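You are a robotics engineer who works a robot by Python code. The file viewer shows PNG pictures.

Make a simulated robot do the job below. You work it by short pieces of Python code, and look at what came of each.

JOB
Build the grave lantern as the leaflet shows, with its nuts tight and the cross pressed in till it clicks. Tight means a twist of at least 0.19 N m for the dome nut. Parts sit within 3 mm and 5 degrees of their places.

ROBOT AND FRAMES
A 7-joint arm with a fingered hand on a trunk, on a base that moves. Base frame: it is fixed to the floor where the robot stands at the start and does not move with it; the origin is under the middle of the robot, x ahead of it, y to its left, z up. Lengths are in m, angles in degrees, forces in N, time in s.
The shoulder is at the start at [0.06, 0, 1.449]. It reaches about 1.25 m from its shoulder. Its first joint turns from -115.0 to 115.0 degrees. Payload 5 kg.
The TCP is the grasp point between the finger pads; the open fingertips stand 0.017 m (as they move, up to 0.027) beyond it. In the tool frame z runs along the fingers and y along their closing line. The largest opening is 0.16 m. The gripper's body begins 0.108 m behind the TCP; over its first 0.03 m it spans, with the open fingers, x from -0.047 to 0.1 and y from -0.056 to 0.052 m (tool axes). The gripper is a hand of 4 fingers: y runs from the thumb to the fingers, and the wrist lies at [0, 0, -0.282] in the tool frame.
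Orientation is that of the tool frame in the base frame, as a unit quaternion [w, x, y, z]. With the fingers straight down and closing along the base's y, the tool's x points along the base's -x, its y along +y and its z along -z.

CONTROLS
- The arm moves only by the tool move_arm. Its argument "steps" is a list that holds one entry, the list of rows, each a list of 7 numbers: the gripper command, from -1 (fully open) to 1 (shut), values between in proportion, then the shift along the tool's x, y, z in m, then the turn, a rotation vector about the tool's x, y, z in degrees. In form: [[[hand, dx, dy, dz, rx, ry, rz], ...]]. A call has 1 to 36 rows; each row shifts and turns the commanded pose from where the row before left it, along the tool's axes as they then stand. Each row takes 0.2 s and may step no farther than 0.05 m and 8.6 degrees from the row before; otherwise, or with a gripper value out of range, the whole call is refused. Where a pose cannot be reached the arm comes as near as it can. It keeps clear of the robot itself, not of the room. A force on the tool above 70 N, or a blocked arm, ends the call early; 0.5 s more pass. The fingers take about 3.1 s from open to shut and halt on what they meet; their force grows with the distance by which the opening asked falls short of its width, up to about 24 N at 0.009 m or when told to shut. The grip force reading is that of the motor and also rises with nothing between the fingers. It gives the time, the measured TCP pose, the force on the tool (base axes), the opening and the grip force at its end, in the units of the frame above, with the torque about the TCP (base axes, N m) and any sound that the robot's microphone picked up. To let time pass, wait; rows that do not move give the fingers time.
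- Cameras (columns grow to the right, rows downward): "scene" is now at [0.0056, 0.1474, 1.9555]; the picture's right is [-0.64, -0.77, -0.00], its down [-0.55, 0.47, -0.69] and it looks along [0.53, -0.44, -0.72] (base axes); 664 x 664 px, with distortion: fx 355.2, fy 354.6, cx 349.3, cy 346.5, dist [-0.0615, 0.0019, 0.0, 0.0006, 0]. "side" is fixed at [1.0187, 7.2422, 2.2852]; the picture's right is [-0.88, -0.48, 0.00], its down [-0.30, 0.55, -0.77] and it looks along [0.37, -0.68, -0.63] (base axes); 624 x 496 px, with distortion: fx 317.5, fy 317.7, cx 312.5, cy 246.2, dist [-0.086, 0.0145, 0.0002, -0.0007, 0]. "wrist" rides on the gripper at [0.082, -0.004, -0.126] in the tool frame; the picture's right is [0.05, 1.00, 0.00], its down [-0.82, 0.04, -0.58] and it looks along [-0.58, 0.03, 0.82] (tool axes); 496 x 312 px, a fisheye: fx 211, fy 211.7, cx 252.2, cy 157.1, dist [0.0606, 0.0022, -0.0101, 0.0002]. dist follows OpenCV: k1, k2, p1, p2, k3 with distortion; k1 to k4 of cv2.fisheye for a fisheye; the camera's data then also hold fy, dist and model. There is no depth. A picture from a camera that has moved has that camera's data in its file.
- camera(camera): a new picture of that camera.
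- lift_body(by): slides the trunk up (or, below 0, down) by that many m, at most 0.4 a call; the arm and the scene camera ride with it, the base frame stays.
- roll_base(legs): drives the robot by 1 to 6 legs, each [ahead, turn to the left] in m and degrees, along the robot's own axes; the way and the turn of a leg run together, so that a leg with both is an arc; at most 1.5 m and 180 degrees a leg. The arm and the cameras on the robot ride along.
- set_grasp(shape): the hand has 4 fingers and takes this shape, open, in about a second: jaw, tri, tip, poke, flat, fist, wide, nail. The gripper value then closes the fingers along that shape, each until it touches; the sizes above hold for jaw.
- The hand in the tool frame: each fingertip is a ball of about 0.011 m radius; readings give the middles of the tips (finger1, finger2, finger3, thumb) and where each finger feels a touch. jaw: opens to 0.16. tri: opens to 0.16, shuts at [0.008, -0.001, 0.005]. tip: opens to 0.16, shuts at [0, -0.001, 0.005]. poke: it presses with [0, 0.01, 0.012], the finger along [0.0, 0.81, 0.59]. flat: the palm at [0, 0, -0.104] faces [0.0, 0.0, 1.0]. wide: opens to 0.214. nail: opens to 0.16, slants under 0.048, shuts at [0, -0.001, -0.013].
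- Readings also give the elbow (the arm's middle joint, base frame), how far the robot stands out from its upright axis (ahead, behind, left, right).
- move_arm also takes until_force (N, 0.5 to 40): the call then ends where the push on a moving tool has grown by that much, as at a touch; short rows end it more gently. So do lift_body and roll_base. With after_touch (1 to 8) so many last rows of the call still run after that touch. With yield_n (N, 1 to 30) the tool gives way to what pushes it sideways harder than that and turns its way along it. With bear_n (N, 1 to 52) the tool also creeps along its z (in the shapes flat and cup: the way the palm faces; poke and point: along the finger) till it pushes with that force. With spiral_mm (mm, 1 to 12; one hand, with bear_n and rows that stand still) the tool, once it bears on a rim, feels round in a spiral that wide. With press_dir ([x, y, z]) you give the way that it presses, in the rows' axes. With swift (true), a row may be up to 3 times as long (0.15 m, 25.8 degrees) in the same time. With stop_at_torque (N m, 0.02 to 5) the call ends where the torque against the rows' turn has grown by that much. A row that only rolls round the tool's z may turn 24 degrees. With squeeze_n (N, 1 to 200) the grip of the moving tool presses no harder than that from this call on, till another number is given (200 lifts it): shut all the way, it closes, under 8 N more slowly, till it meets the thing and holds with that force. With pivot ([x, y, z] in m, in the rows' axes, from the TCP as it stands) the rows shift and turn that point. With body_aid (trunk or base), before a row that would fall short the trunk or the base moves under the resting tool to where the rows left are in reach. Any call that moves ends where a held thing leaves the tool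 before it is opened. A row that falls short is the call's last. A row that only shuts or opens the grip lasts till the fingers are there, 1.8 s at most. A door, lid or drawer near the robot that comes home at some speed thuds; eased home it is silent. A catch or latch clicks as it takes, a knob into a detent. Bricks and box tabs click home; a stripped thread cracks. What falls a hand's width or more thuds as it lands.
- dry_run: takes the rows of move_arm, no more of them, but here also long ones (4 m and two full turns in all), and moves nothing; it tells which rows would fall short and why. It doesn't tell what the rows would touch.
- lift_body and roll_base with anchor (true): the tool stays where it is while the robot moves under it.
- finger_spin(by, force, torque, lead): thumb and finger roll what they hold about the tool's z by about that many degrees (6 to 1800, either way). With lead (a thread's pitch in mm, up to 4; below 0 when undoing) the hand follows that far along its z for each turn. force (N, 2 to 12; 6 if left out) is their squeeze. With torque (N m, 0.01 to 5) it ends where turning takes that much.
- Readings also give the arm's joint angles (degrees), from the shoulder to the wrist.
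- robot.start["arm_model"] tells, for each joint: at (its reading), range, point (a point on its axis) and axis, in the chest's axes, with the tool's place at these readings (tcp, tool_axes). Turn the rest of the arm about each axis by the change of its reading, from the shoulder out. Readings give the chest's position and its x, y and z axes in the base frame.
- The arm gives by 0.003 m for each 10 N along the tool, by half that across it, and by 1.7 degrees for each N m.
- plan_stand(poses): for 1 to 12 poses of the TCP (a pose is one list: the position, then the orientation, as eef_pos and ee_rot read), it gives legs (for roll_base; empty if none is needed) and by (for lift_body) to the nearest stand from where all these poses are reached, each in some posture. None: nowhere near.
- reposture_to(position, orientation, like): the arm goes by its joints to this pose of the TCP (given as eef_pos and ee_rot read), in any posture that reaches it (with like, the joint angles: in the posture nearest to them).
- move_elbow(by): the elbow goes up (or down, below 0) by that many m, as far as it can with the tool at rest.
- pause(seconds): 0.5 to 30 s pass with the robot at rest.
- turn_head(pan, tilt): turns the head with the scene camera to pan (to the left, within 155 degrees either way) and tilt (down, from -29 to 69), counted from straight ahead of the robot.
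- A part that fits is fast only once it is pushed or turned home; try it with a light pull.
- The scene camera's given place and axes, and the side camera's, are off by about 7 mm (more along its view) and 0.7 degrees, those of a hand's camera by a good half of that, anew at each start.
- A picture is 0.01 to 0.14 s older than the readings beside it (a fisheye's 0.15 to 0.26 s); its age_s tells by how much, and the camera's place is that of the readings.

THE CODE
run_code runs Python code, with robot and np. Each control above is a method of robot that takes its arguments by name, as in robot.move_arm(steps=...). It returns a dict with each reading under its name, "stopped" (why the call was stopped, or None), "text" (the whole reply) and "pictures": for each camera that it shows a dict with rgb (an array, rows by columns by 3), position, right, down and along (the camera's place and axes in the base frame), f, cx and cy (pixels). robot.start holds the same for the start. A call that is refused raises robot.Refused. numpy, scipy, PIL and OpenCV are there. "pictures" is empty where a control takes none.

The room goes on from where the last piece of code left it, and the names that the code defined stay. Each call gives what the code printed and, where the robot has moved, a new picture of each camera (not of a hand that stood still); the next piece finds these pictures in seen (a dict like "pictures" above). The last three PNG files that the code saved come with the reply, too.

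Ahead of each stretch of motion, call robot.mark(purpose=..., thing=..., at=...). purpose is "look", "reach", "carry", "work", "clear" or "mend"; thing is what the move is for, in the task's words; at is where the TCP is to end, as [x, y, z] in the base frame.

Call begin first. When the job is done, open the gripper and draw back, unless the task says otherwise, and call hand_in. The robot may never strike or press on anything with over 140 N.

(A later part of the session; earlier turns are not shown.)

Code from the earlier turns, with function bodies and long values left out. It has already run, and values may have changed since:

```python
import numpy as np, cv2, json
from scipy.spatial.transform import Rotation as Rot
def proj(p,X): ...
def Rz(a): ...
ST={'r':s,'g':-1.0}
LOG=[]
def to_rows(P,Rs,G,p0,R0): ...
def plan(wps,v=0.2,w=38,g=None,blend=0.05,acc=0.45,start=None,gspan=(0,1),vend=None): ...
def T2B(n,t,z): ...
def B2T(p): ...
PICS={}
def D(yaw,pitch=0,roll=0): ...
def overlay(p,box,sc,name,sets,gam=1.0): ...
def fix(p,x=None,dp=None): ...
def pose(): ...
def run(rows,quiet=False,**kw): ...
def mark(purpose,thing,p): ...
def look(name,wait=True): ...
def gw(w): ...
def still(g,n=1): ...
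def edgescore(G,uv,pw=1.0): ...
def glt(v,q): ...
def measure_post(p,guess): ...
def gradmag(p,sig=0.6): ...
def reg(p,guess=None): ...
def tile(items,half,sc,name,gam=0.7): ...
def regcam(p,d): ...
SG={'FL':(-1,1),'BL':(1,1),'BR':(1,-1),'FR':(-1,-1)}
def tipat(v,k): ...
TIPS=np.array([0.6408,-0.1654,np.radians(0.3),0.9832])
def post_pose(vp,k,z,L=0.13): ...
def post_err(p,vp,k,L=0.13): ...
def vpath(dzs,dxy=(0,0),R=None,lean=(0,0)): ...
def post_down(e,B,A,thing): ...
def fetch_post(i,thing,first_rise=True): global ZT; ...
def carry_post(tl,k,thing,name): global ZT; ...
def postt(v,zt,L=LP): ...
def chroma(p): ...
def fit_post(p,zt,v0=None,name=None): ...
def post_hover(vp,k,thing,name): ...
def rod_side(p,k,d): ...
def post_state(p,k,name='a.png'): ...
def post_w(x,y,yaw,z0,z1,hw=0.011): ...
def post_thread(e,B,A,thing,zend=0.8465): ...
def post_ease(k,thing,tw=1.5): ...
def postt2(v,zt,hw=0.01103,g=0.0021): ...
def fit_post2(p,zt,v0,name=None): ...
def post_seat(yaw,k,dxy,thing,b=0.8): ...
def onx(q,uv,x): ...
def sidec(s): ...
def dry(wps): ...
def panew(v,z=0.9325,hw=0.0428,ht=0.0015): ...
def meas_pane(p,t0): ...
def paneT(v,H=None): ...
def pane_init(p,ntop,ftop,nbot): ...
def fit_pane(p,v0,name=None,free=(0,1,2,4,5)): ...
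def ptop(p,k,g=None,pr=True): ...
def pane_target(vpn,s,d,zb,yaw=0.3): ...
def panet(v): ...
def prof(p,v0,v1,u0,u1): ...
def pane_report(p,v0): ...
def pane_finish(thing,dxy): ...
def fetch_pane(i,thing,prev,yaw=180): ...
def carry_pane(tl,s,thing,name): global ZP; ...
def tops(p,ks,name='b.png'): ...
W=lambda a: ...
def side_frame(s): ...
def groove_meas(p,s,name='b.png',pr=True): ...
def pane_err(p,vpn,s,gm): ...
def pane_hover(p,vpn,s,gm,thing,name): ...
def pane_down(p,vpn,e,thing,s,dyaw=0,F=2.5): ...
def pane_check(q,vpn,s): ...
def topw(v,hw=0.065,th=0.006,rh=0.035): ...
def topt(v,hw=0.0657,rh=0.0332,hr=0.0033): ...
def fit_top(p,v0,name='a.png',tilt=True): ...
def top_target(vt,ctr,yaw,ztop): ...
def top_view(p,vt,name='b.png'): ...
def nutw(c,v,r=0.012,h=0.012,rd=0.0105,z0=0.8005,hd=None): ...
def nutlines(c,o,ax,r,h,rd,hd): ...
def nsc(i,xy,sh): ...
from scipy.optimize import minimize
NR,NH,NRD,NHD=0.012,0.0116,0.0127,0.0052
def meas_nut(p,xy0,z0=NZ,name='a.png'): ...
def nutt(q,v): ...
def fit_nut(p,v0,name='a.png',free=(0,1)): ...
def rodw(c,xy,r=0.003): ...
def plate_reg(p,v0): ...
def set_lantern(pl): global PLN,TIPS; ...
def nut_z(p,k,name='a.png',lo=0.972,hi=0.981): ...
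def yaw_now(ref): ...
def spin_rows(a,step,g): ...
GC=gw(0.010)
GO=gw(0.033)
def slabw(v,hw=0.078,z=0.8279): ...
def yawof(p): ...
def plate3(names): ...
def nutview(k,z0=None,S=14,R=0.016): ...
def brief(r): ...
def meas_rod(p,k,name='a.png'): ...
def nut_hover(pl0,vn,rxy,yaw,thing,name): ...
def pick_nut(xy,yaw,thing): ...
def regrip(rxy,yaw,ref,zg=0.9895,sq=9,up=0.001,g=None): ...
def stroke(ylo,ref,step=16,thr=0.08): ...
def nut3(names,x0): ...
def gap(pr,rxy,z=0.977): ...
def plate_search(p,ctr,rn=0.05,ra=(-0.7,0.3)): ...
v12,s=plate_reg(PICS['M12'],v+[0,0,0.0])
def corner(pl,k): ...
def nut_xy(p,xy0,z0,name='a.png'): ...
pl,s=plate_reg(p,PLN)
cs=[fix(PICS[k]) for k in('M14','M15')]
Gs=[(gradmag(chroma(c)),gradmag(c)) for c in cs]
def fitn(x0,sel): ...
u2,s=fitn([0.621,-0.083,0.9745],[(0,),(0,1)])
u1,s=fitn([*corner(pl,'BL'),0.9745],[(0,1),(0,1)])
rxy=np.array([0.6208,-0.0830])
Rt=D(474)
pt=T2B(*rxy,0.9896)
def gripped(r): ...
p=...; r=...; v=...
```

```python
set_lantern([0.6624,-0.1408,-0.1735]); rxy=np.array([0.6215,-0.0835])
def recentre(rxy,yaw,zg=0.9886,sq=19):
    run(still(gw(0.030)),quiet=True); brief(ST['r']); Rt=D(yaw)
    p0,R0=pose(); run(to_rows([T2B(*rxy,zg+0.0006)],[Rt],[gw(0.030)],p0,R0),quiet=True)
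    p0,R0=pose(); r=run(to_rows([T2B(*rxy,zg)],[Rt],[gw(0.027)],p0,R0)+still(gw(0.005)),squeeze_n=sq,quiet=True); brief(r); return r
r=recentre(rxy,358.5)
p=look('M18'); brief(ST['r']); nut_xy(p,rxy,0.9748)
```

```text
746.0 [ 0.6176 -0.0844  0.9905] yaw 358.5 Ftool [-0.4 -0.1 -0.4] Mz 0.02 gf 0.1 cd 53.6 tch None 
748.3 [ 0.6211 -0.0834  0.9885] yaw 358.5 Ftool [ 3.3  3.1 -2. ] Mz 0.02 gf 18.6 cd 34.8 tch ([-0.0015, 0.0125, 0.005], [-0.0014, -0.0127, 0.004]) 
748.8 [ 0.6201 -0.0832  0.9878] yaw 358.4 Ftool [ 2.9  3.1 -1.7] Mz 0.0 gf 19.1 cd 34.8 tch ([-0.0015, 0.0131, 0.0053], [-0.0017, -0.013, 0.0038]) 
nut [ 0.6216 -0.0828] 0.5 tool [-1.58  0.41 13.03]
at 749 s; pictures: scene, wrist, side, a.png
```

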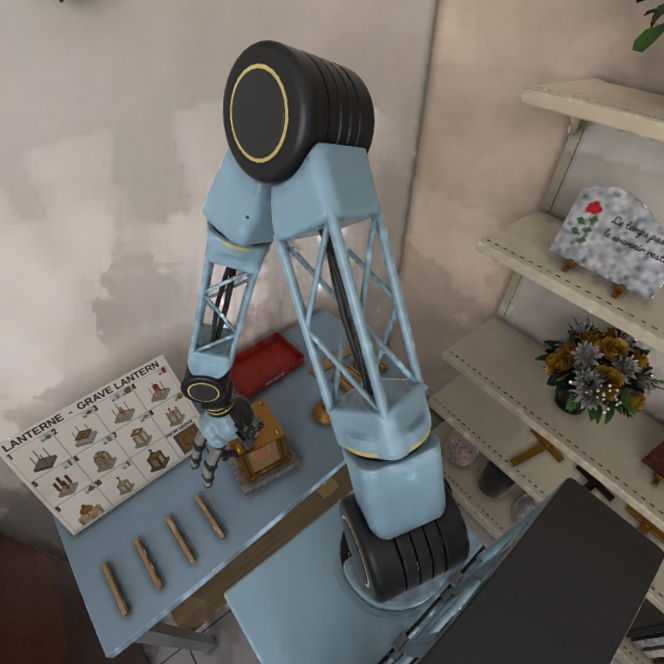

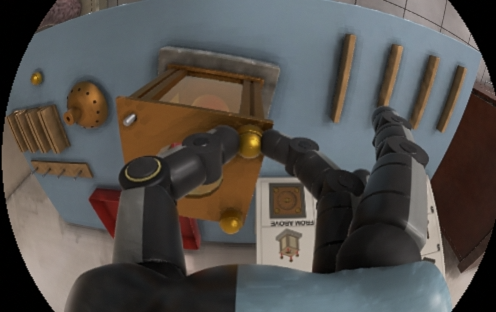

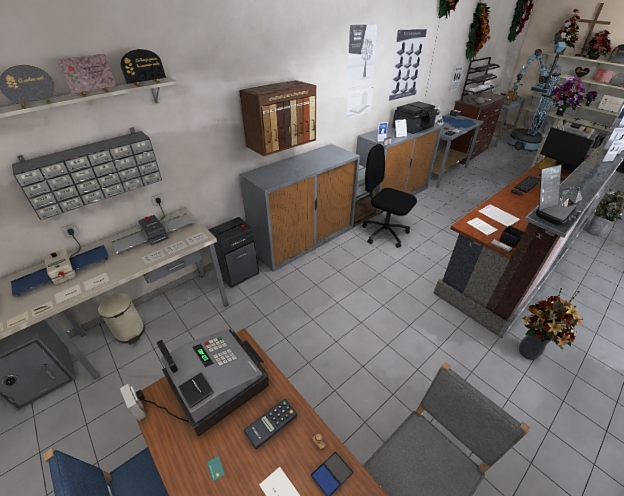

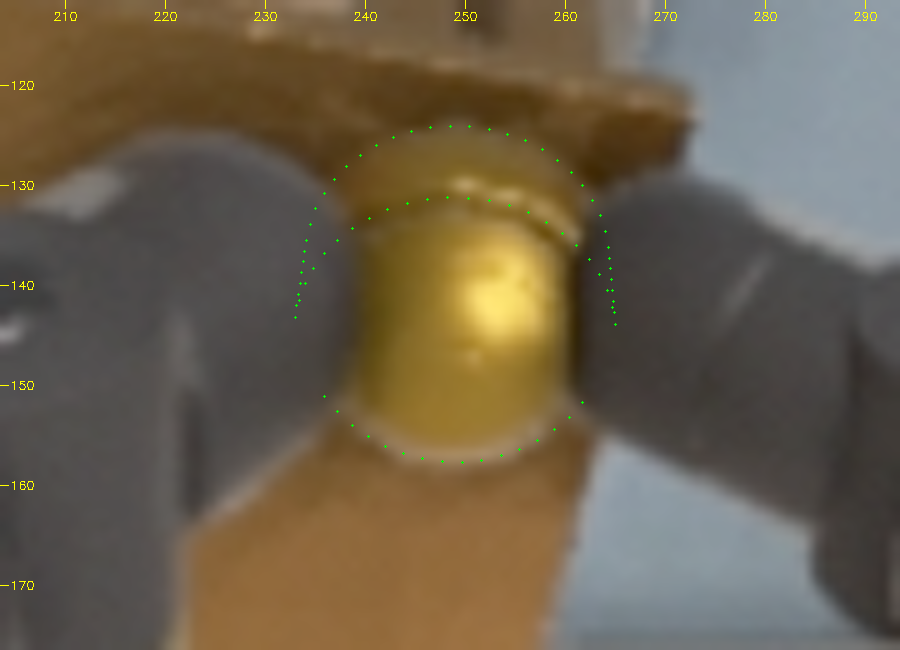

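```python
g=ST['g']
r=run([[g,-0.0007,0.0004,0,0,0,1.5],[g,-0.0007,0.0004,0,0,0,3]]+[[g,0,0,0,0,0,3]]*14,stop_at_torque=0.22,quiet=True); brief(r)
p=look('M19'); brief(ST['r']); nut_xy(p,rxy,0.9748)
```

```text
752.5 [ 0.6235 -0.0831  0.9904] yaw 312.2 Ftool [-0.6 -0.1 -4.6] Mz 0.01 gf 9.3 cd 37.4 tch ([0.0025, 0.0104, 0.0062], [0.0012, -0.014, 0.0053]) 
753.0 [ 0.6234 -0.0832  0.9904] yaw 312.2 Ftool [-0.5 -0.9 -5. ] Mz 0.01 gf 13.2 cd 35.9 tch ([0.0019, 0.0109, 0.0057], [0.0014, -0.0141, 0.0058]) 
nut [ 0.6222 -0.0829] 0.6 tool [ 0.95 -0.71 15.63]
at 753 s; pictures: scene, wrist, side, a.png
```

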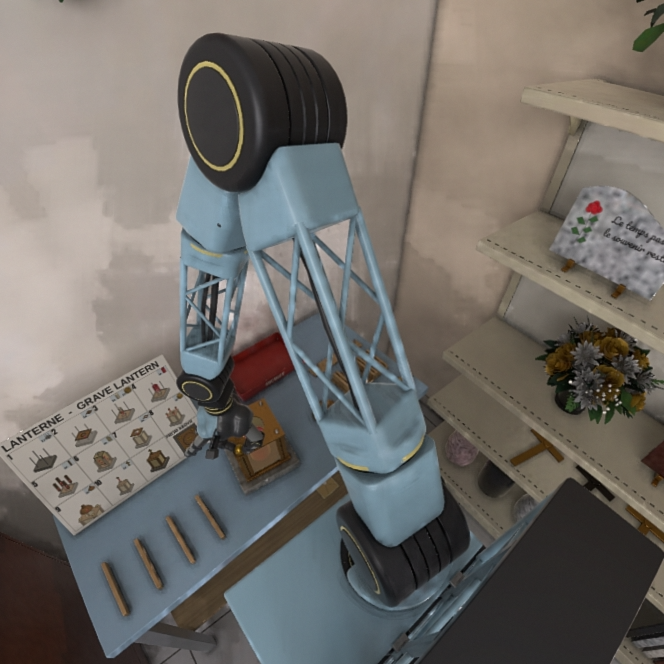

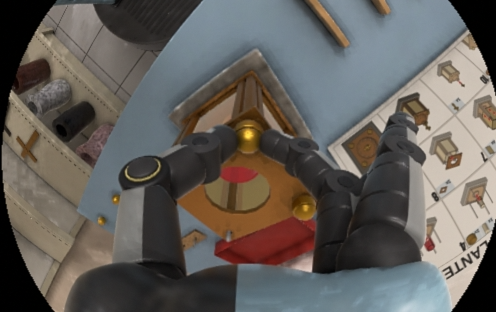

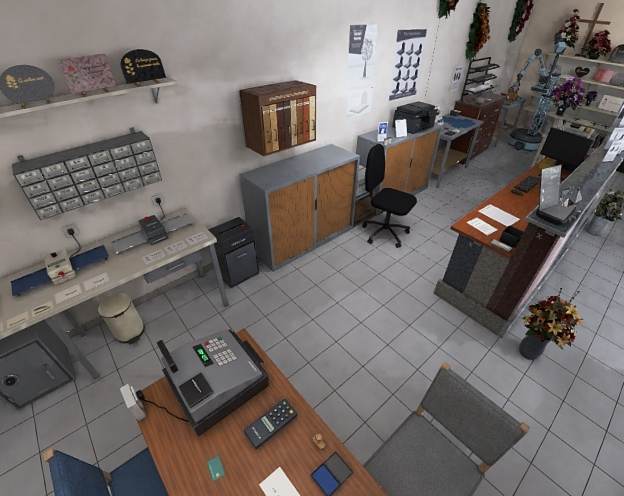

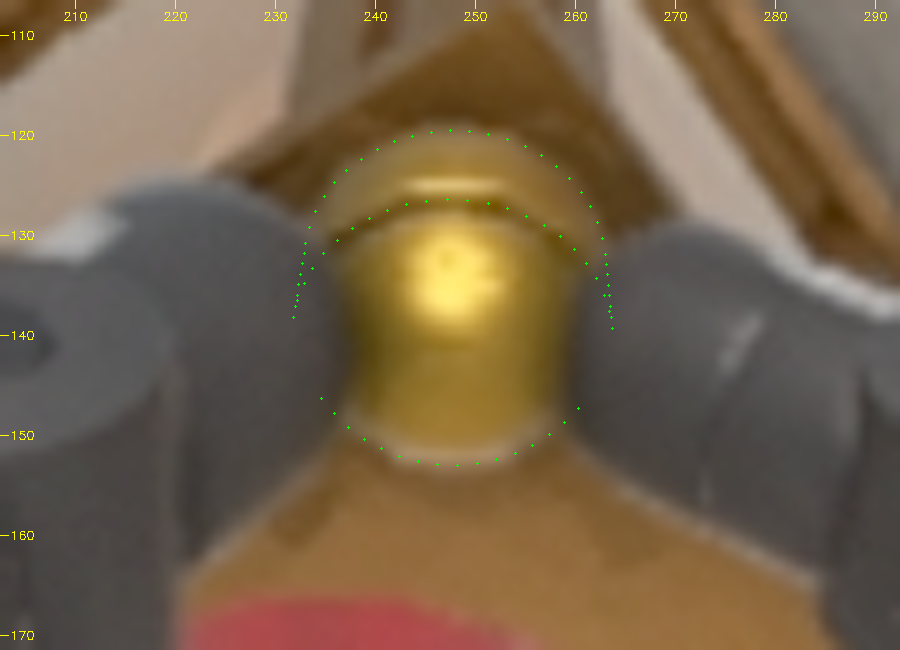

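```python
def windback(rxy,yaw,ref,zb=0.9922):
    y0=yaw_now(ref); p0,R0=pose()
    r=run([[GO,0,0,float(-np.clip(zb-p0[2],0,0.003)),0,0,0]]+still(GO),quiet=True)
    t=r.get('touch')
    if (t and any(x is not None for x in t)) or np.linalg.norm(r['contact_force'])>3: brief(r); raise RuntimeError('not free')
    p0,R0=pose(); d=R0.T@(T2B(*rxy,zb)-p0); tilt=np.degrees(Rot.from_matrix(R0.T@D(y0)).as_rotvec())
    first=[[GO,*map(float,d),float(tilt[0]),float(tilt[1]),-5.0 if p0[2]>0.9905 else 0.0]]
    r=run(first+spin_rows(-(yaw-y0+first[0][6]),21,GO),quiet=True,stop_at_torque=0.25)
    t=r.get('touch')
    if r['stopped'] or (t and any(x is not None for x in t)) or np.linalg.norm(r['contact_force'])>3: brief(r); raise RuntimeError('met something')
    return r
def pinch(rxy,yaw,zg,sq,g):
    p0,R0=pose(); Rt=D(yaw_now(yaw))
    r=run(to_rows([(p0+T2B(*rxy,zg))/2,T2B(*rxy,zg)],[Rt,Rt],[gw(0.031),gw(0.028)],p0,R0)+still(g),squeeze_n=sq,quiet=True); brief(r); return r
rxy=np.array([0.6219,-0.0831]); mark('work','dome nut 2',T2B(*rxy,0.9885))
r=windback(rxy,418.5,312); brief(r)
p=look('M20'); xy=nut_xy(p,rxy,0.9750); u,v=gap(('M19','M20'),rxy,0.975)
for pr in [('M8','M9'),('M10','M11')]: gap(pr,[0.594,-0.1187],0.976)
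```

```text
756.0 [ 0.6221 -0.0826  0.9926] yaw 418.5 Ftool [-1.2 -1.3 -0. ] Mz -0.02 gf 0.0 cd 55.0 tch None 
nut [ 0.6205 -0.0829] 0.758 tool [ 0.7   0.89 17.49]
('M19', 'M20') [ 0.6216 -0.0832  0.9749] 0.65 plate [ 0.662  -0.1396 -0.1752  0.9707] gap 4.23
('M8', 'M9') [ 0.5938 -0.119   0.976 ] 0.655 plate [ 0.6528 -0.1336 -0.1458  0.9749] gap 1.18
('M10', 'M11') [ 0.5932 -0.119   0.9754] 0.636 plate [ 0.6605 -0.1377 -0.1721  0.9667] gap 8.73
at 756 s; pictures: scene, wrist, side, a.png
```

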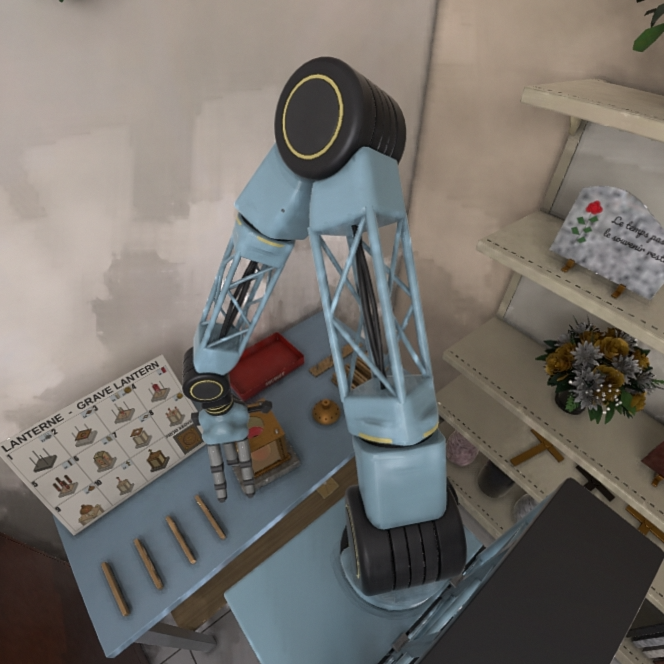

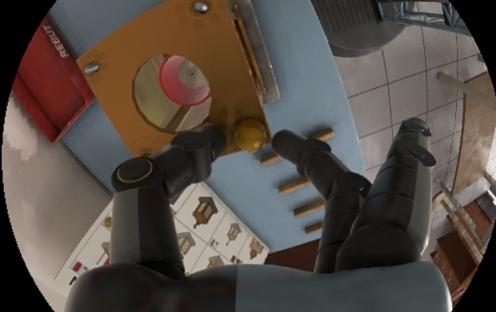

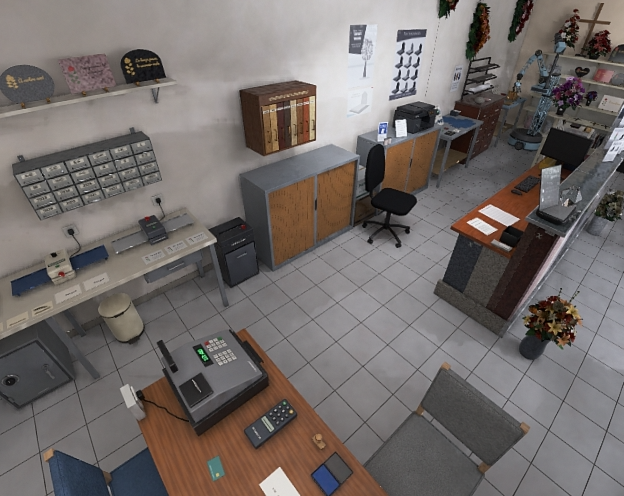

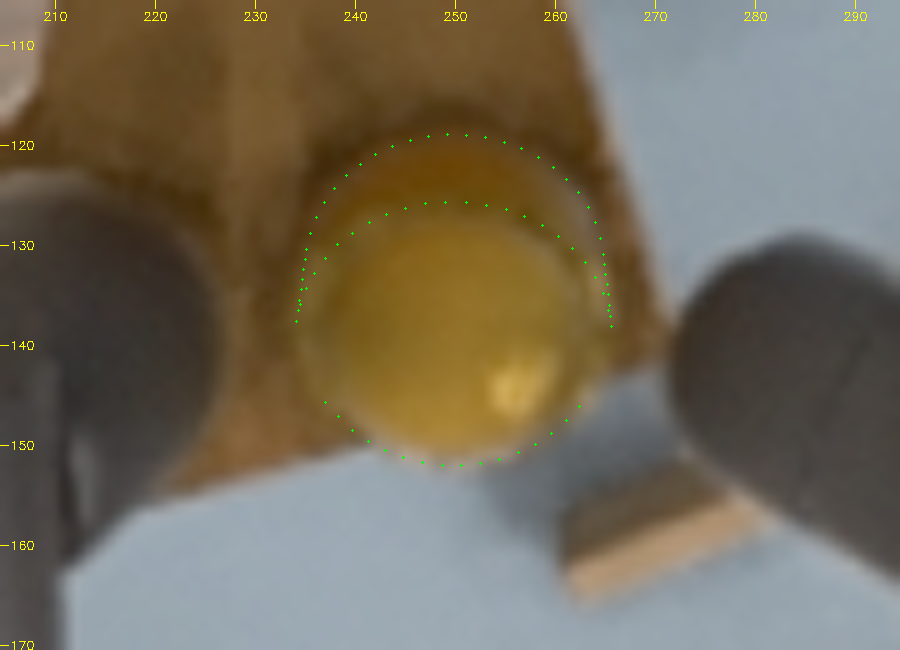

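```python
rxy=np.array([0.6208,-0.0829])
r=pinch(rxy,418.5,0.9882,21,gw(0.004))
p=look('M21'); brief(ST['r']); nut_xy(p,rxy,0.975,None)
if gripped(ST['r']):
    r=run([[ST['g'],0,0,0,0,0,6]]+[[ST['g'],0,0,0,0,0,11]]*6,stop_at_torque=0.22,quiet=True); brief(r)
    p=look('M22'); brief(ST['r']); nut_xy(p,rxy,0.975)
```

```text
758.6 [ 0.6228 -0.0828  0.9897] yaw 418.4 Ftool [ 0.7 -2.3 -0.7] Mz 0.1 gf 20.8 cd 41.0 tch ([-0.0009, 0.0128, 0.0048], [0.0013, -0.0106, 0.0045]) 
759.1 [ 0.6225 -0.0828  0.9894] yaw 418.4 Ftool [ 0.3 -1.7 -0.4] Mz 0.07 gf 20.9 cd 41.0 tch ([-0.0011, 0.0118, 0.0055], [0.0006, -0.011, 0.0048]) 
nut [ 0.6216 -0.0832] 0.744 tool [ 0.78  0.59 14.39]
761.4 [ 0.6221 -0.083   0.9919] yaw 346.4 Ftool [-3.1 -2.8 -7.7] Mz 0.2 gf 20.8 cd 39.4 tch ([-0.0011, 0.0118, 0.0078], [0.0012, -0.0117, 0.008]) 
761.9 [ 0.6218 -0.083   0.9917] yaw 346.5 Ftool [-2.8 -3.8 -7.2] Mz 0.14 gf 20.8 cd 39.4 tch ([-0.0013, 0.0121, 0.0086], [0.0008, -0.0117, 0.0081]) 
nut [ 0.6214 -0.0829] 0.531 tool [ 0.39  0.1  16.67]
at 762 s; pictures: scene, wrist, side, a.png
```

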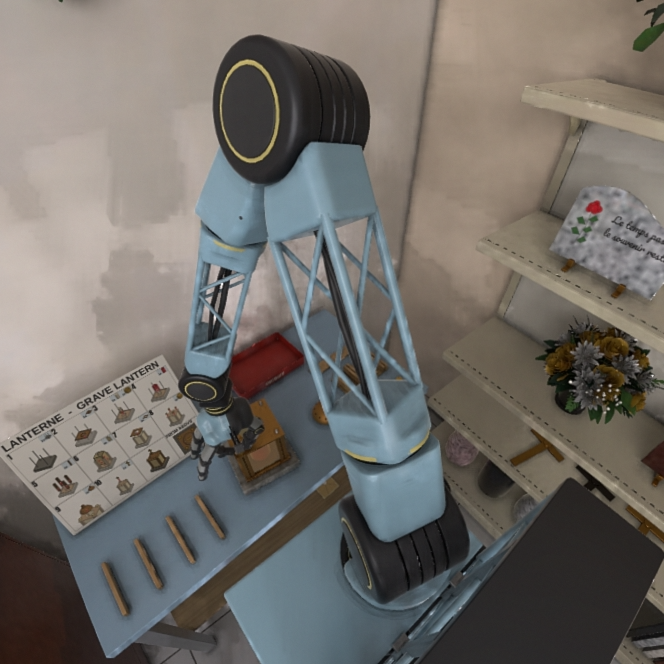

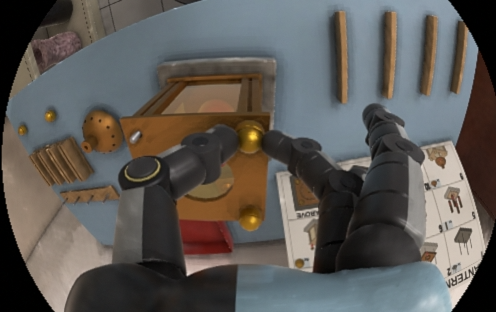

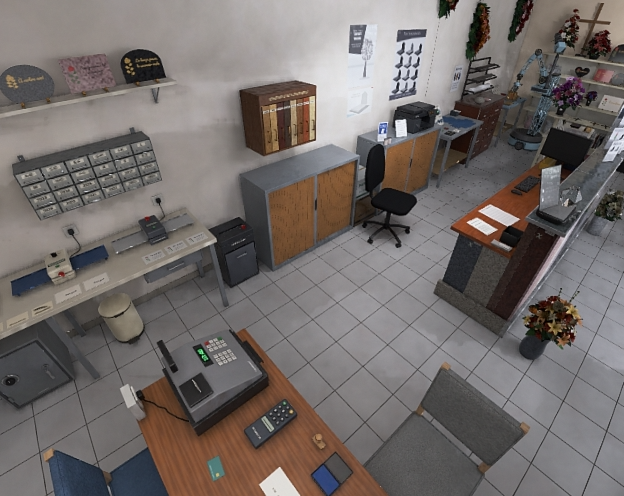

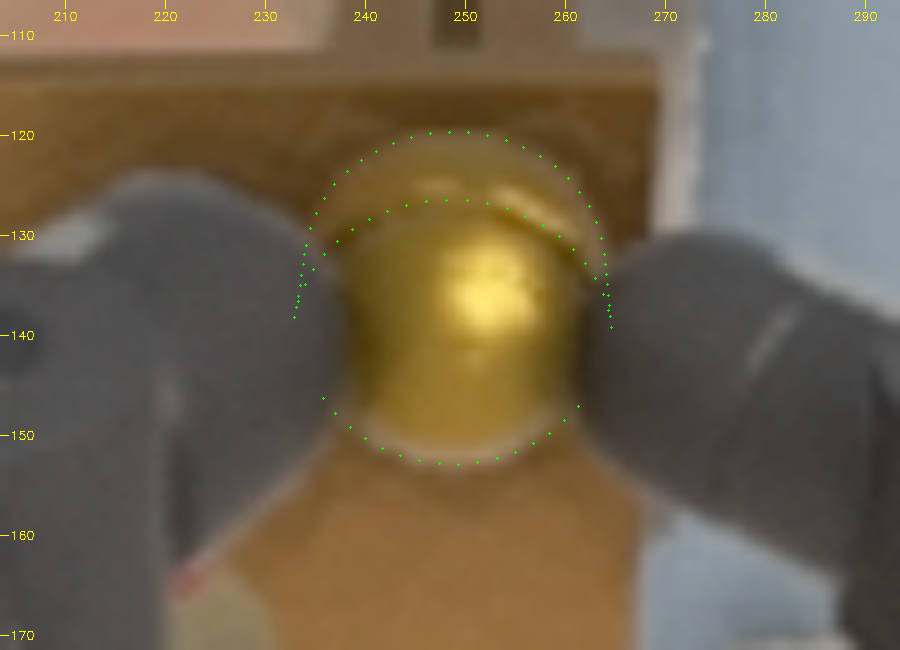

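```python
g=ST['g']
r=run([[g,0,0,0.0005,0,0,8]]*2+[[g,0,0,0,0,0,8]]*2,stop_at_torque=0.08,quiet=True); brief(r)
p=look('M23'); brief(ST['r']); nut_xy(p,rxy,0.975)
```

```text
762.8 [ 0.6224 -0.0831  0.9935] yaw 335.1 Ftool [-2.7 -1.1 -6.5] Mz 0.0 gf 4.7 cd 39.4 tch ([-0.0013, 0.0121, 0.0102], [0.0015, -0.0118, 0.0105]) stopped in row 3: the torque grew by the amount asked; the commanded pose is now the measured one
763.3 [ 0.6224 -0.0834  0.9933] yaw 335.1 Ftool [-2.1 -0.4 -6.9] Mz -0.03 gf 4.7 cd 39.4 tch ([-0.0016, 0.0119, 0.0103], [0.0018, -0.0125, 0.0093]) 
nut [ 0.6213 -0.0822] 0.526 tool [ 1.52  0.56 18.34]
at 763 s; pictures: scene, wrist, side, a.png
```

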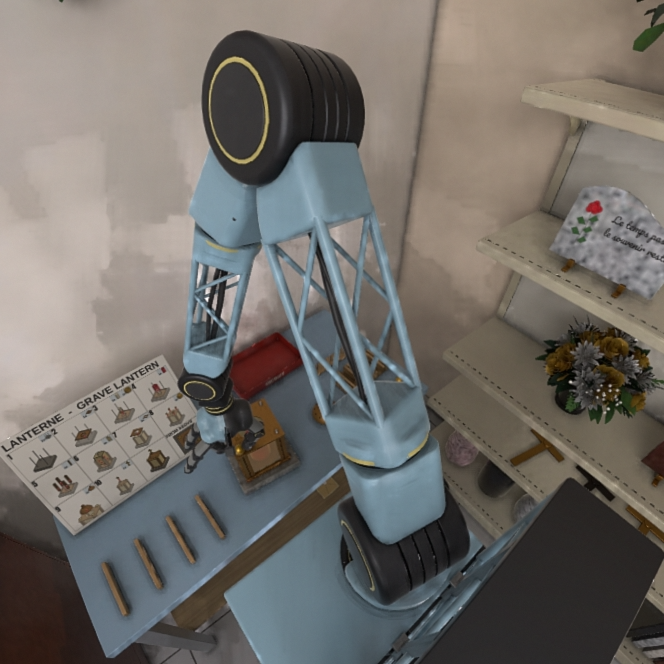

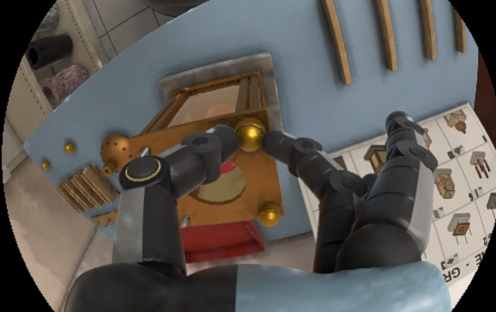

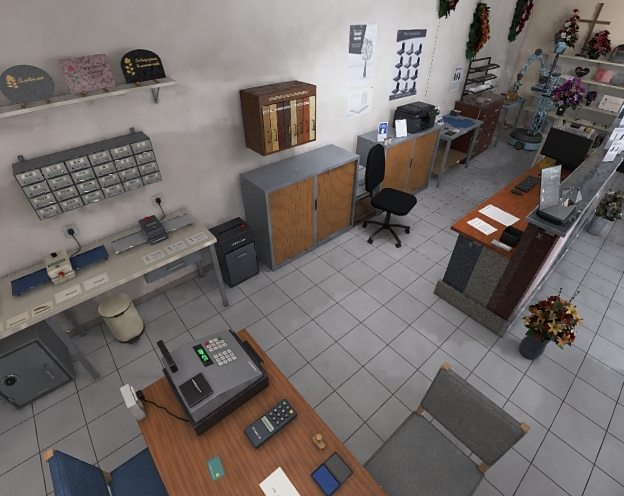

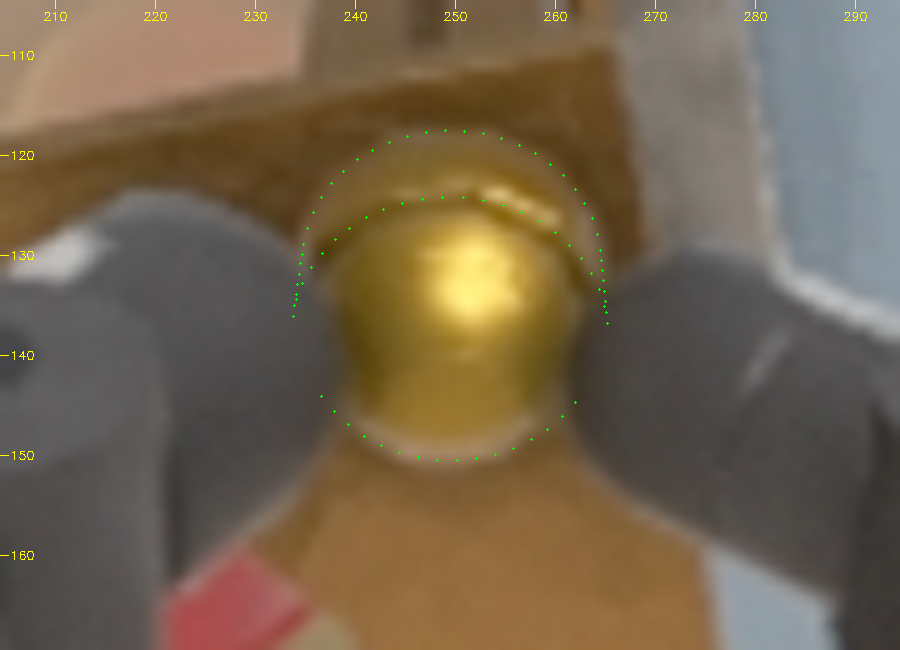

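```python
rxy=np.array([0.6213,-0.0828]); mark('work','dome nut 2',T2B(*rxy,0.988))
r=windback(rxy,395,335); brief(r)
def seat_pinch(rxy,yaw,sq=24,zg=0.9880):
    p0,R0=pose(); Rt=D(yaw_now(yaw))
    r=run(to_rows([(p0+T2B(*rxy,zg+0.001))/2,T2B(*rxy,zg+0.001)],[Rt,Rt],[gw(0.031),gw(0.028)],p0,R0),quiet=True); brief(r)
    p0,R0=pose()
    r=run(to_rows([T2B(*rxy,zg)],[Rt],[gw(0.026)],p0,R0)+still(gw(0.002)),squeeze_n=sq,quiet=True); brief(r); return r
r=seat_pinch(rxy,395)
p=look('M24'); brief(ST['r']); nut_xy(p,rxy,0.975)
```

```text
767.2 [ 0.6195 -0.0834  0.9882] yaw 395.4 Ftool [ 1.3 -0.7 -3.4] Mz -0.01 gf 0.1 cd 57.1 tch None 
Traceback (most recent call last):
  File "code212", line 3, in <module>
    r=windback(rxy,395,335); brief(r)
  File "code209", line 11, in windback
    if r['stopped'] or (t and any(x is not None for x in t)) or np.linalg.norm(r['contact_force'])>3: brief(r); raise RuntimeError('met something')
                                                                                                                ^^^^^^^^^^^^^^^^^^^^^^^^^^^^^^^^^^^
RuntimeError: met something
at 767 s; pictures: scene, wrist, side
```

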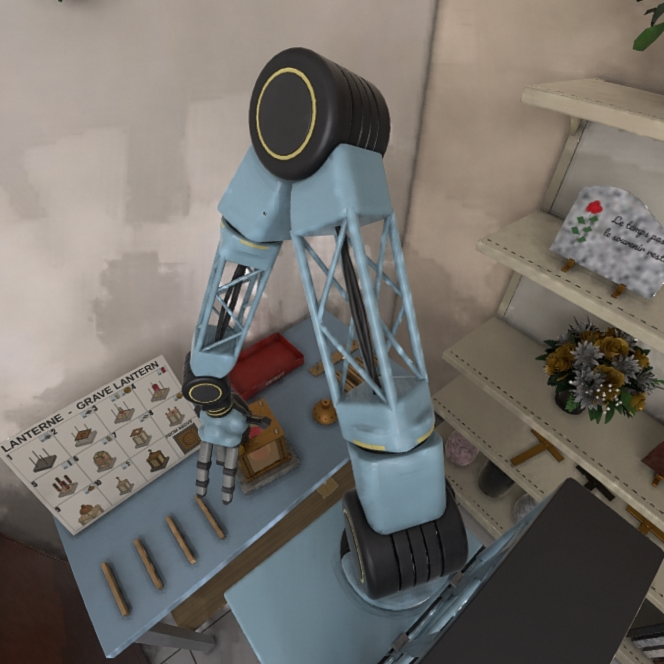

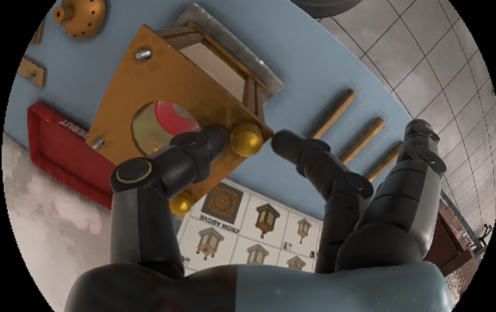

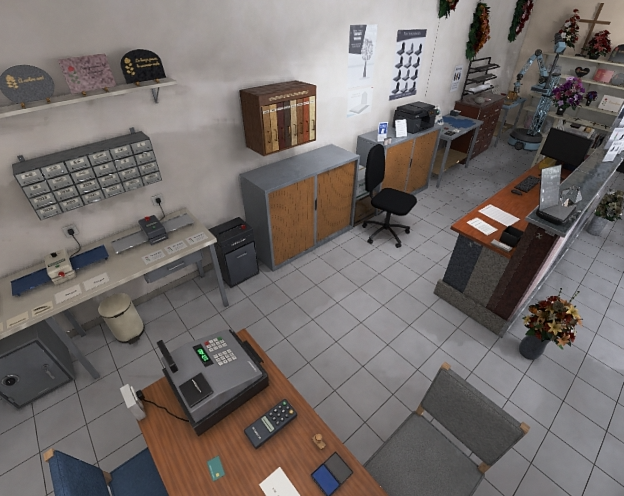

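```python
for r in LOG[-5:]:
    print(r['time_s'],B2T(r['eef_pos']).round(4),'F',B2T(r['contact_force']).round(1),'M',B2T(r['moment']).round(2),'w',r['width'],'gf',r['gripper_force'],r.get('touch'),r['chest position'],r['joint angles'],r['stopped'])
p=look('M24'); brief(ST['r']); xy=nut_xy(p,rxy,0.975); print(plate_reg(p,PLN))
```

```text
761.9 [ 0.6221 -0.0831  0.9915] F [ 1.9 -4.3  7.2] M [-0.1   0.06  0.14] w 0.021 gf 20.8 [None, [-0.0013, 0.0121, 0.0086], None, [0.0008, -0.0117, 0.0081]] [0.0931, -0.1794, 1.2747] [15.8, 29.4, 30.5, 138.2, -42.9, 21.6, -27.2] None
762.8 [ 0.6225 -0.0836  0.9926] F [ 1.9 -2.1  6.5] M [ 0.04 -0.05  0.  ] w 0.021 gf 4.7 [None, [-0.0013, 0.0121, 0.0102], None, [0.0015, -0.0118, 0.0105]] [0.093, -0.1795, 1.2746] [13.2, 28.3, 27.6, 138.3, -39.4, 20.5, -19.2] stopped in row 3: the torque grew by the amount asked; the commanded pose is now the measured one
763.3 [ 0.6225 -0.0836  0.9926] F [ 1.8 -1.2  6.9] M [ 0.02 -0.04 -0.03] w 0.0208 gf 4.7 [None, [-0.0016, 0.0119, 0.0103], None, [0.0018, -0.0125, 0.0093]] [0.0932, -0.1793, 1.2747] [13.2, 28.3, 27.5, 138.3, -39.4, 20.4, -19.1] None
766.0 [ 0.6233 -0.0843  0.9948] F [-0.4 -0.7  0.4] M [-0.01 -0.03 -0.03] w 0.0331 gf 0.0 None [0.0938, -0.1787, 1.2744] [13.6, 28.2, 27.9, 138.2, -39.1, 20.7, -19.5] None
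767.2 [ 0.6196 -0.0837  0.9884] F [-0.7 -1.3  3.4] M [-0.1  -0.07 -0.01] w 0.0324 gf 0.1 None [0.0931, -0.1792, 1.2734] [24.0, 32.8, 40.3, 138.5, -55.0, 25.9, -64.7] None
767.7 [ 0.6202 -0.0826  0.9888] yaw 395.5 Ftool [ 1.3 -0.7 -2.9] Mz -0.02 gf 0.0 cd 57.1 tch None 
nut [ 0.6213 -0.0831] 0.737 tool [-0.74 -1.01 13.84]
(array([ 0.6632, -0.1398, -0.1672]), np.float64(0.4405078734279213))
at 768 s; pictures: scene, wrist, side, a.png
```

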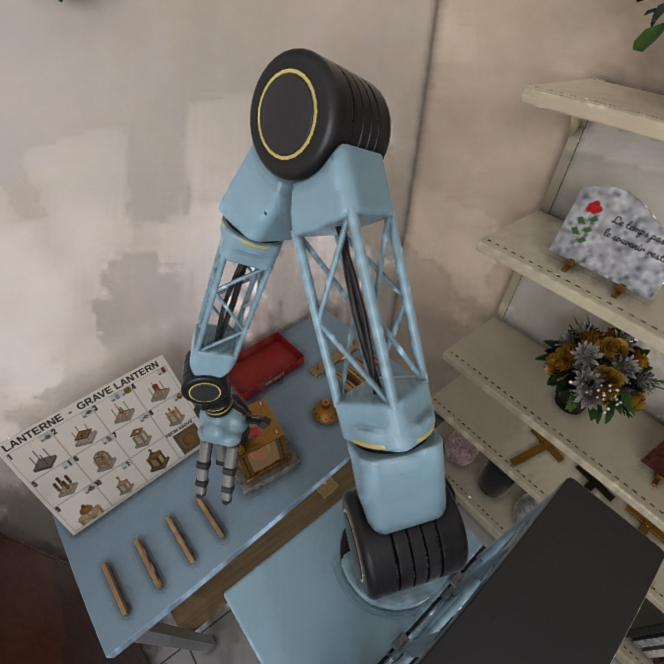

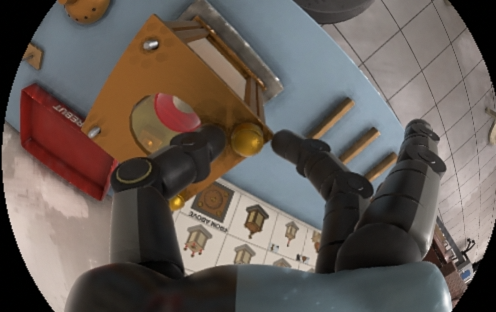

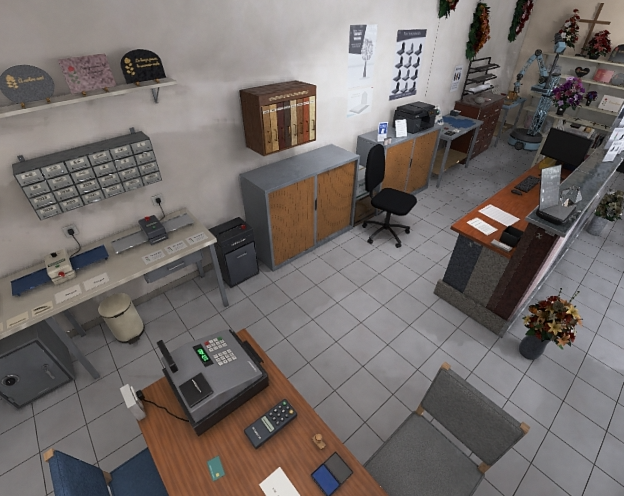

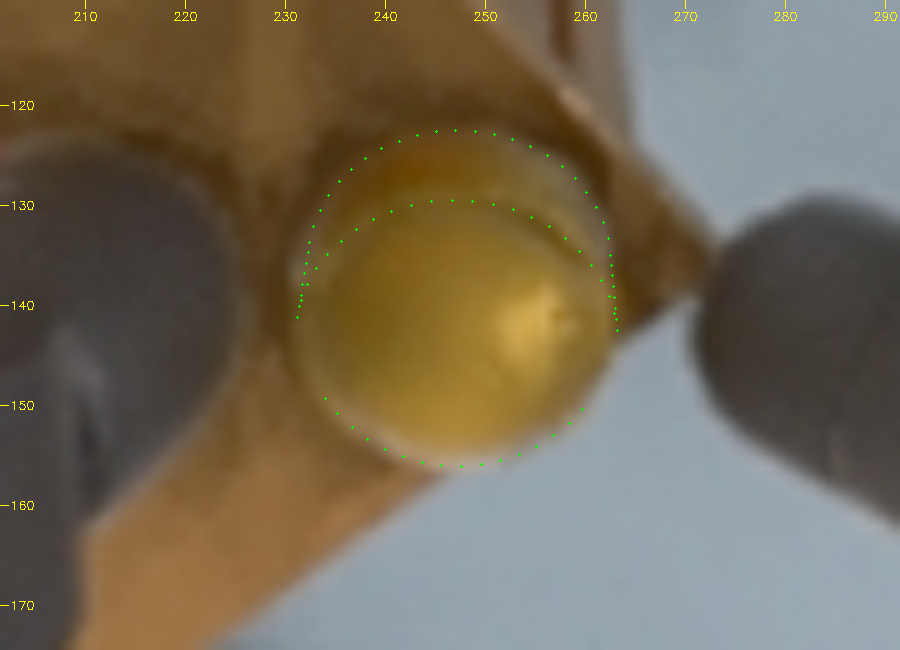

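```python
g=gw(0.002)
r=run([[gw(0.027),-0.0007,-0.0011,0,0,0,0]]+still(g),squeeze_n=24,quiet=True); brief(r)
r=run([[g,0,0,0.001,0,0,0]]*2+still(g,1),quiet=True); brief(r)
p=look('M25'); brief(ST['r']); xy=nut_xy(p,rxy,0.975); print(ST['r']['fingertips'])
```

```text
769.0 [ 0.621  -0.0833  0.9889] yaw 395.5 Ftool [-0.6 -0.2 -0. ] Mz -0.04 gf 24.2 cd 40.2 tch ([-0.0003, 0.0111, 0.0051], [-0.0007, -0.0117, 0.0052]) 
769.8 [ 0.6214 -0.0826  0.9893] yaw 395.3 Ftool [ 0.6  1.6 -5.4] Mz 0.01 gf 24.6 cd 38.9 tch ([0.001, 0.0107, 0.0051], [0.0, -0.0119, 0.005]) 
770.3 [ 0.6211 -0.0823  0.9891] yaw 395.3 Ftool [ 0.9 -0.  -4.1] Mz 0.0 gf 23.8 cd 38.9 tch ([-0.0001, 0.0113, 0.0049], [0.0003, -0.0125, 0.0048]) 
nut [ 0.6213 -0.0823] 0.73 tool [-0.24 -0.2  14.06]
[[0.0296, 0.0947, 0.005], [0.0006, 0.0176, 0.005], [-0.0303, 0.0947, 0.0041], [0.0003, -0.0213, 0.0033]]
at 770 s; pictures: scene, wrist, side, a.png
```

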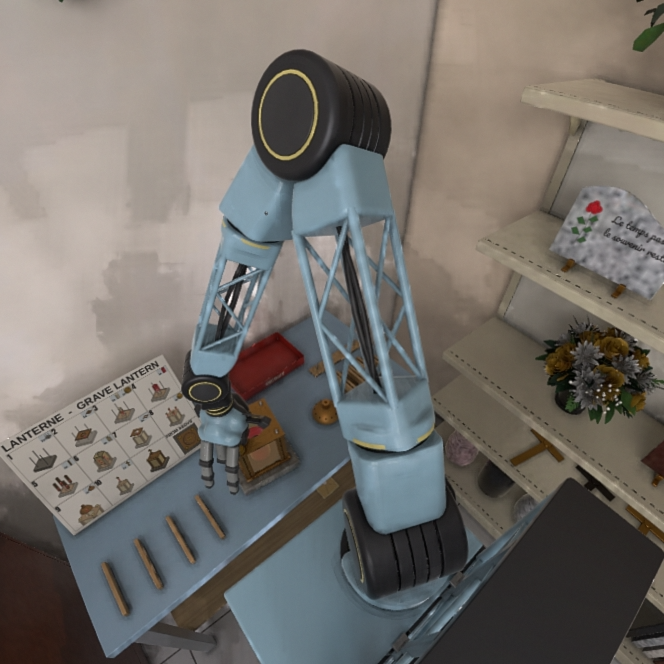

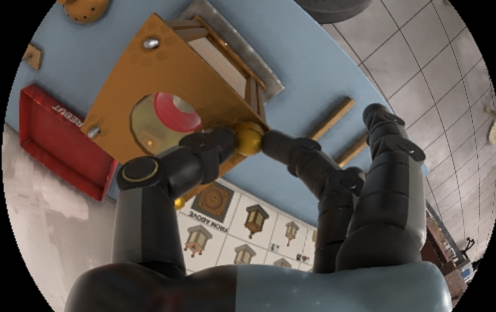

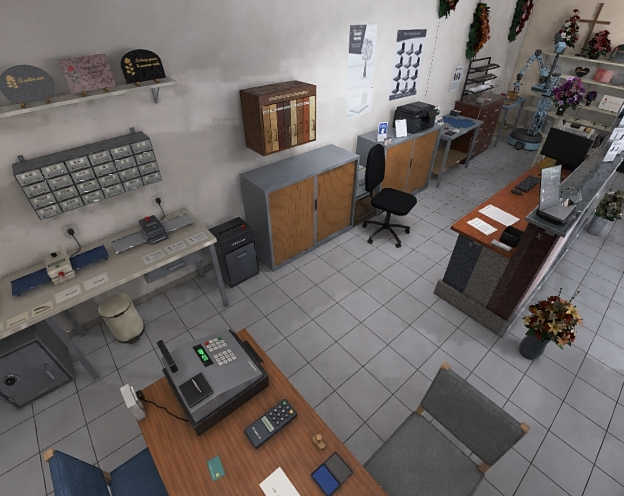

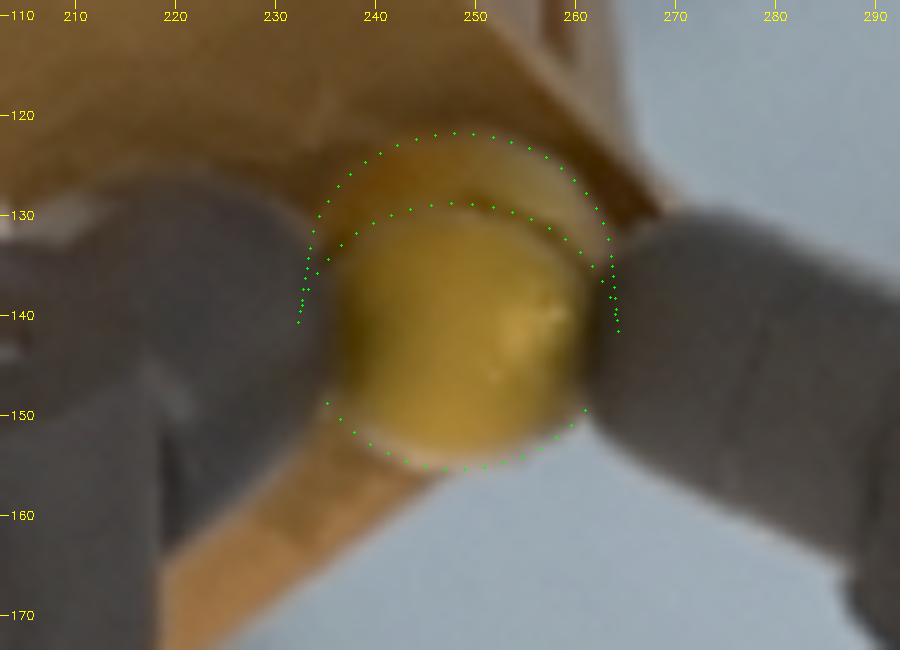

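```python
r=run([[g,0,0,0.0007,0,0,3],[g,0,0,0.0007,0,0,6]]+[[g,0,0,0,0,0,6]]*8,stop_at_torque=0.27,quiet=True); brief(r)
p=look('M26'); brief(ST['r']); xy=nut_xy(p,rxy,0.975); print(ST['r']['fingertips'], B2T(ST['r']['moment']))
```

```text
772.5 [ 0.625  -0.0815  0.9879] yaw 366.3 Ftool [-5.3 -0.6 -3.1] Mz -0.06 gf 24.0 cd 33.5 tch ([0.0021, 0.0111, 0.0043], [0.0026, -0.0124, 0.0046]) stopped in row 7: the torque grew by the amount asked; the commanded pose is now the measured one
773.0 [ 0.6247 -0.0818  0.9878] yaw 366.2 Ftool [-6.1  0.2 -3.2] Mz -0.05 gf 24.0 cd 33.5 tch ([0.0022, 0.0105, 0.0035], [0.0023, -0.0122, 0.0045]) 
nut [ 0.6212 -0.0828] 0.542 tool [ 3.56 -0.64 12.8 ]
[[0.0296, 0.0947, 0.005], [-0.0001, 0.0155, 0.0044], [-0.0303, 0.0947, 0.0041], [0.0003, -0.018, 0.0018]] [-0.0511 -0.0372 -0.05  ]
at 773 s; pictures: scene, wrist, side, a.png
```

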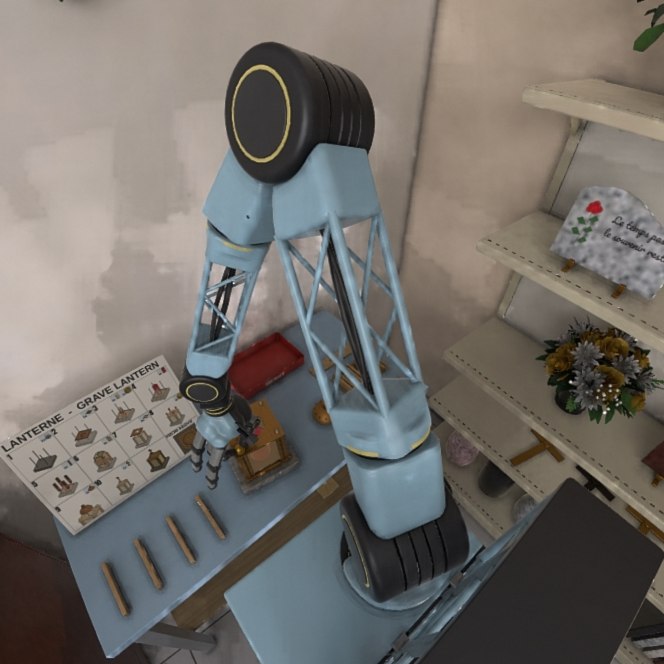

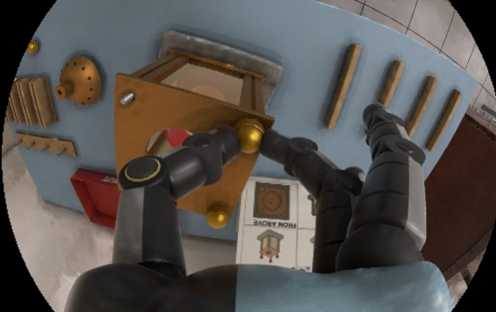

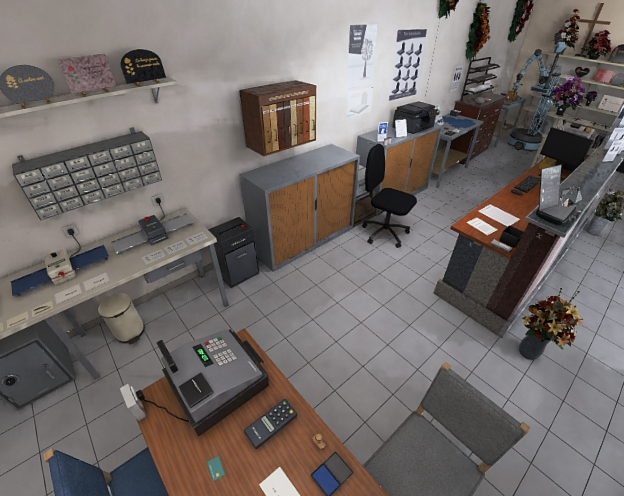

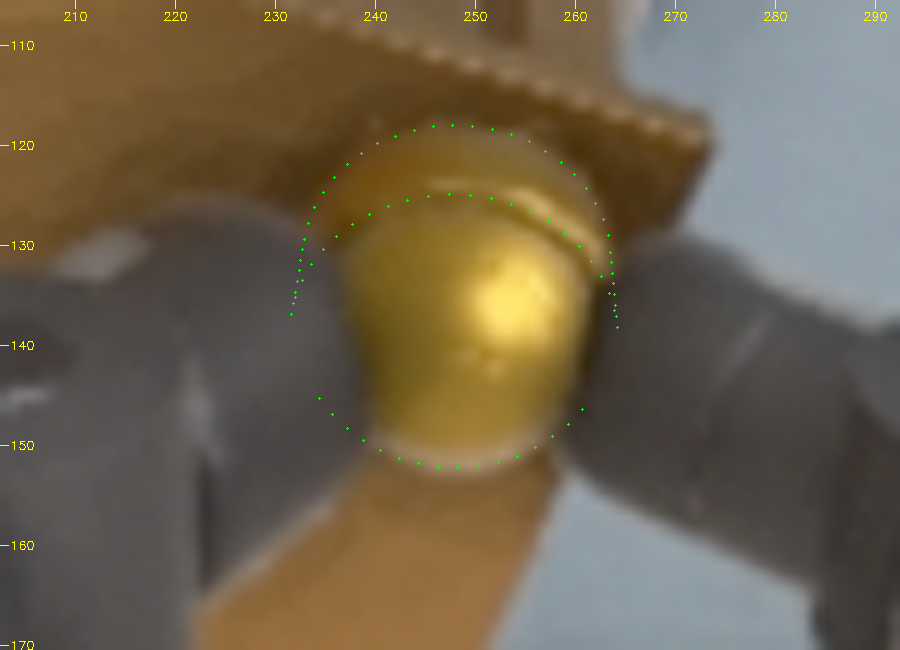

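```python
r=run([[g,0.0004,0,0.0003,0,0,3]]*3,stop_at_torque=0.42,quiet=True); brief(r)
p=look('M27'); brief(ST['r']); xy=nut_xy(p,rxy,0.975,None); print(ST['r']['fingertips'], B2T(ST['r']['moment']))
```

```text
773.9 [ 0.6255 -0.0828  0.9881] yaw 357.5 Ftool [-12.8  -1.   -3.2] Mz 0.17 gf 23.8 cd 33.5 tch ([0.0011, 0.011, 0.0041], [0.002, -0.0127, 0.004]) 
774.4 [ 0.6252 -0.0823  0.9879] yaw 357.5 Ftool [-13.    0.6  -3.8] Mz 0.15 gf 24.3 cd 33.5 tch ([0.0012, 0.011, 0.0041], [0.0033, -0.0131, 0.0038]) 
nut [ 0.6213 -0.0825] 0.565 tool [ 3.9  -0.22 12.89]
[[0.0296, 0.0947, 0.005], [-0.0001, 0.0155, 0.0044], [-0.0303, 0.0947, 0.0041], [0.0003, -0.018, 0.0018]] [-0.0602 -0.0086  0.15  ]
at 774 s; pictures: scene, wrist, side
```

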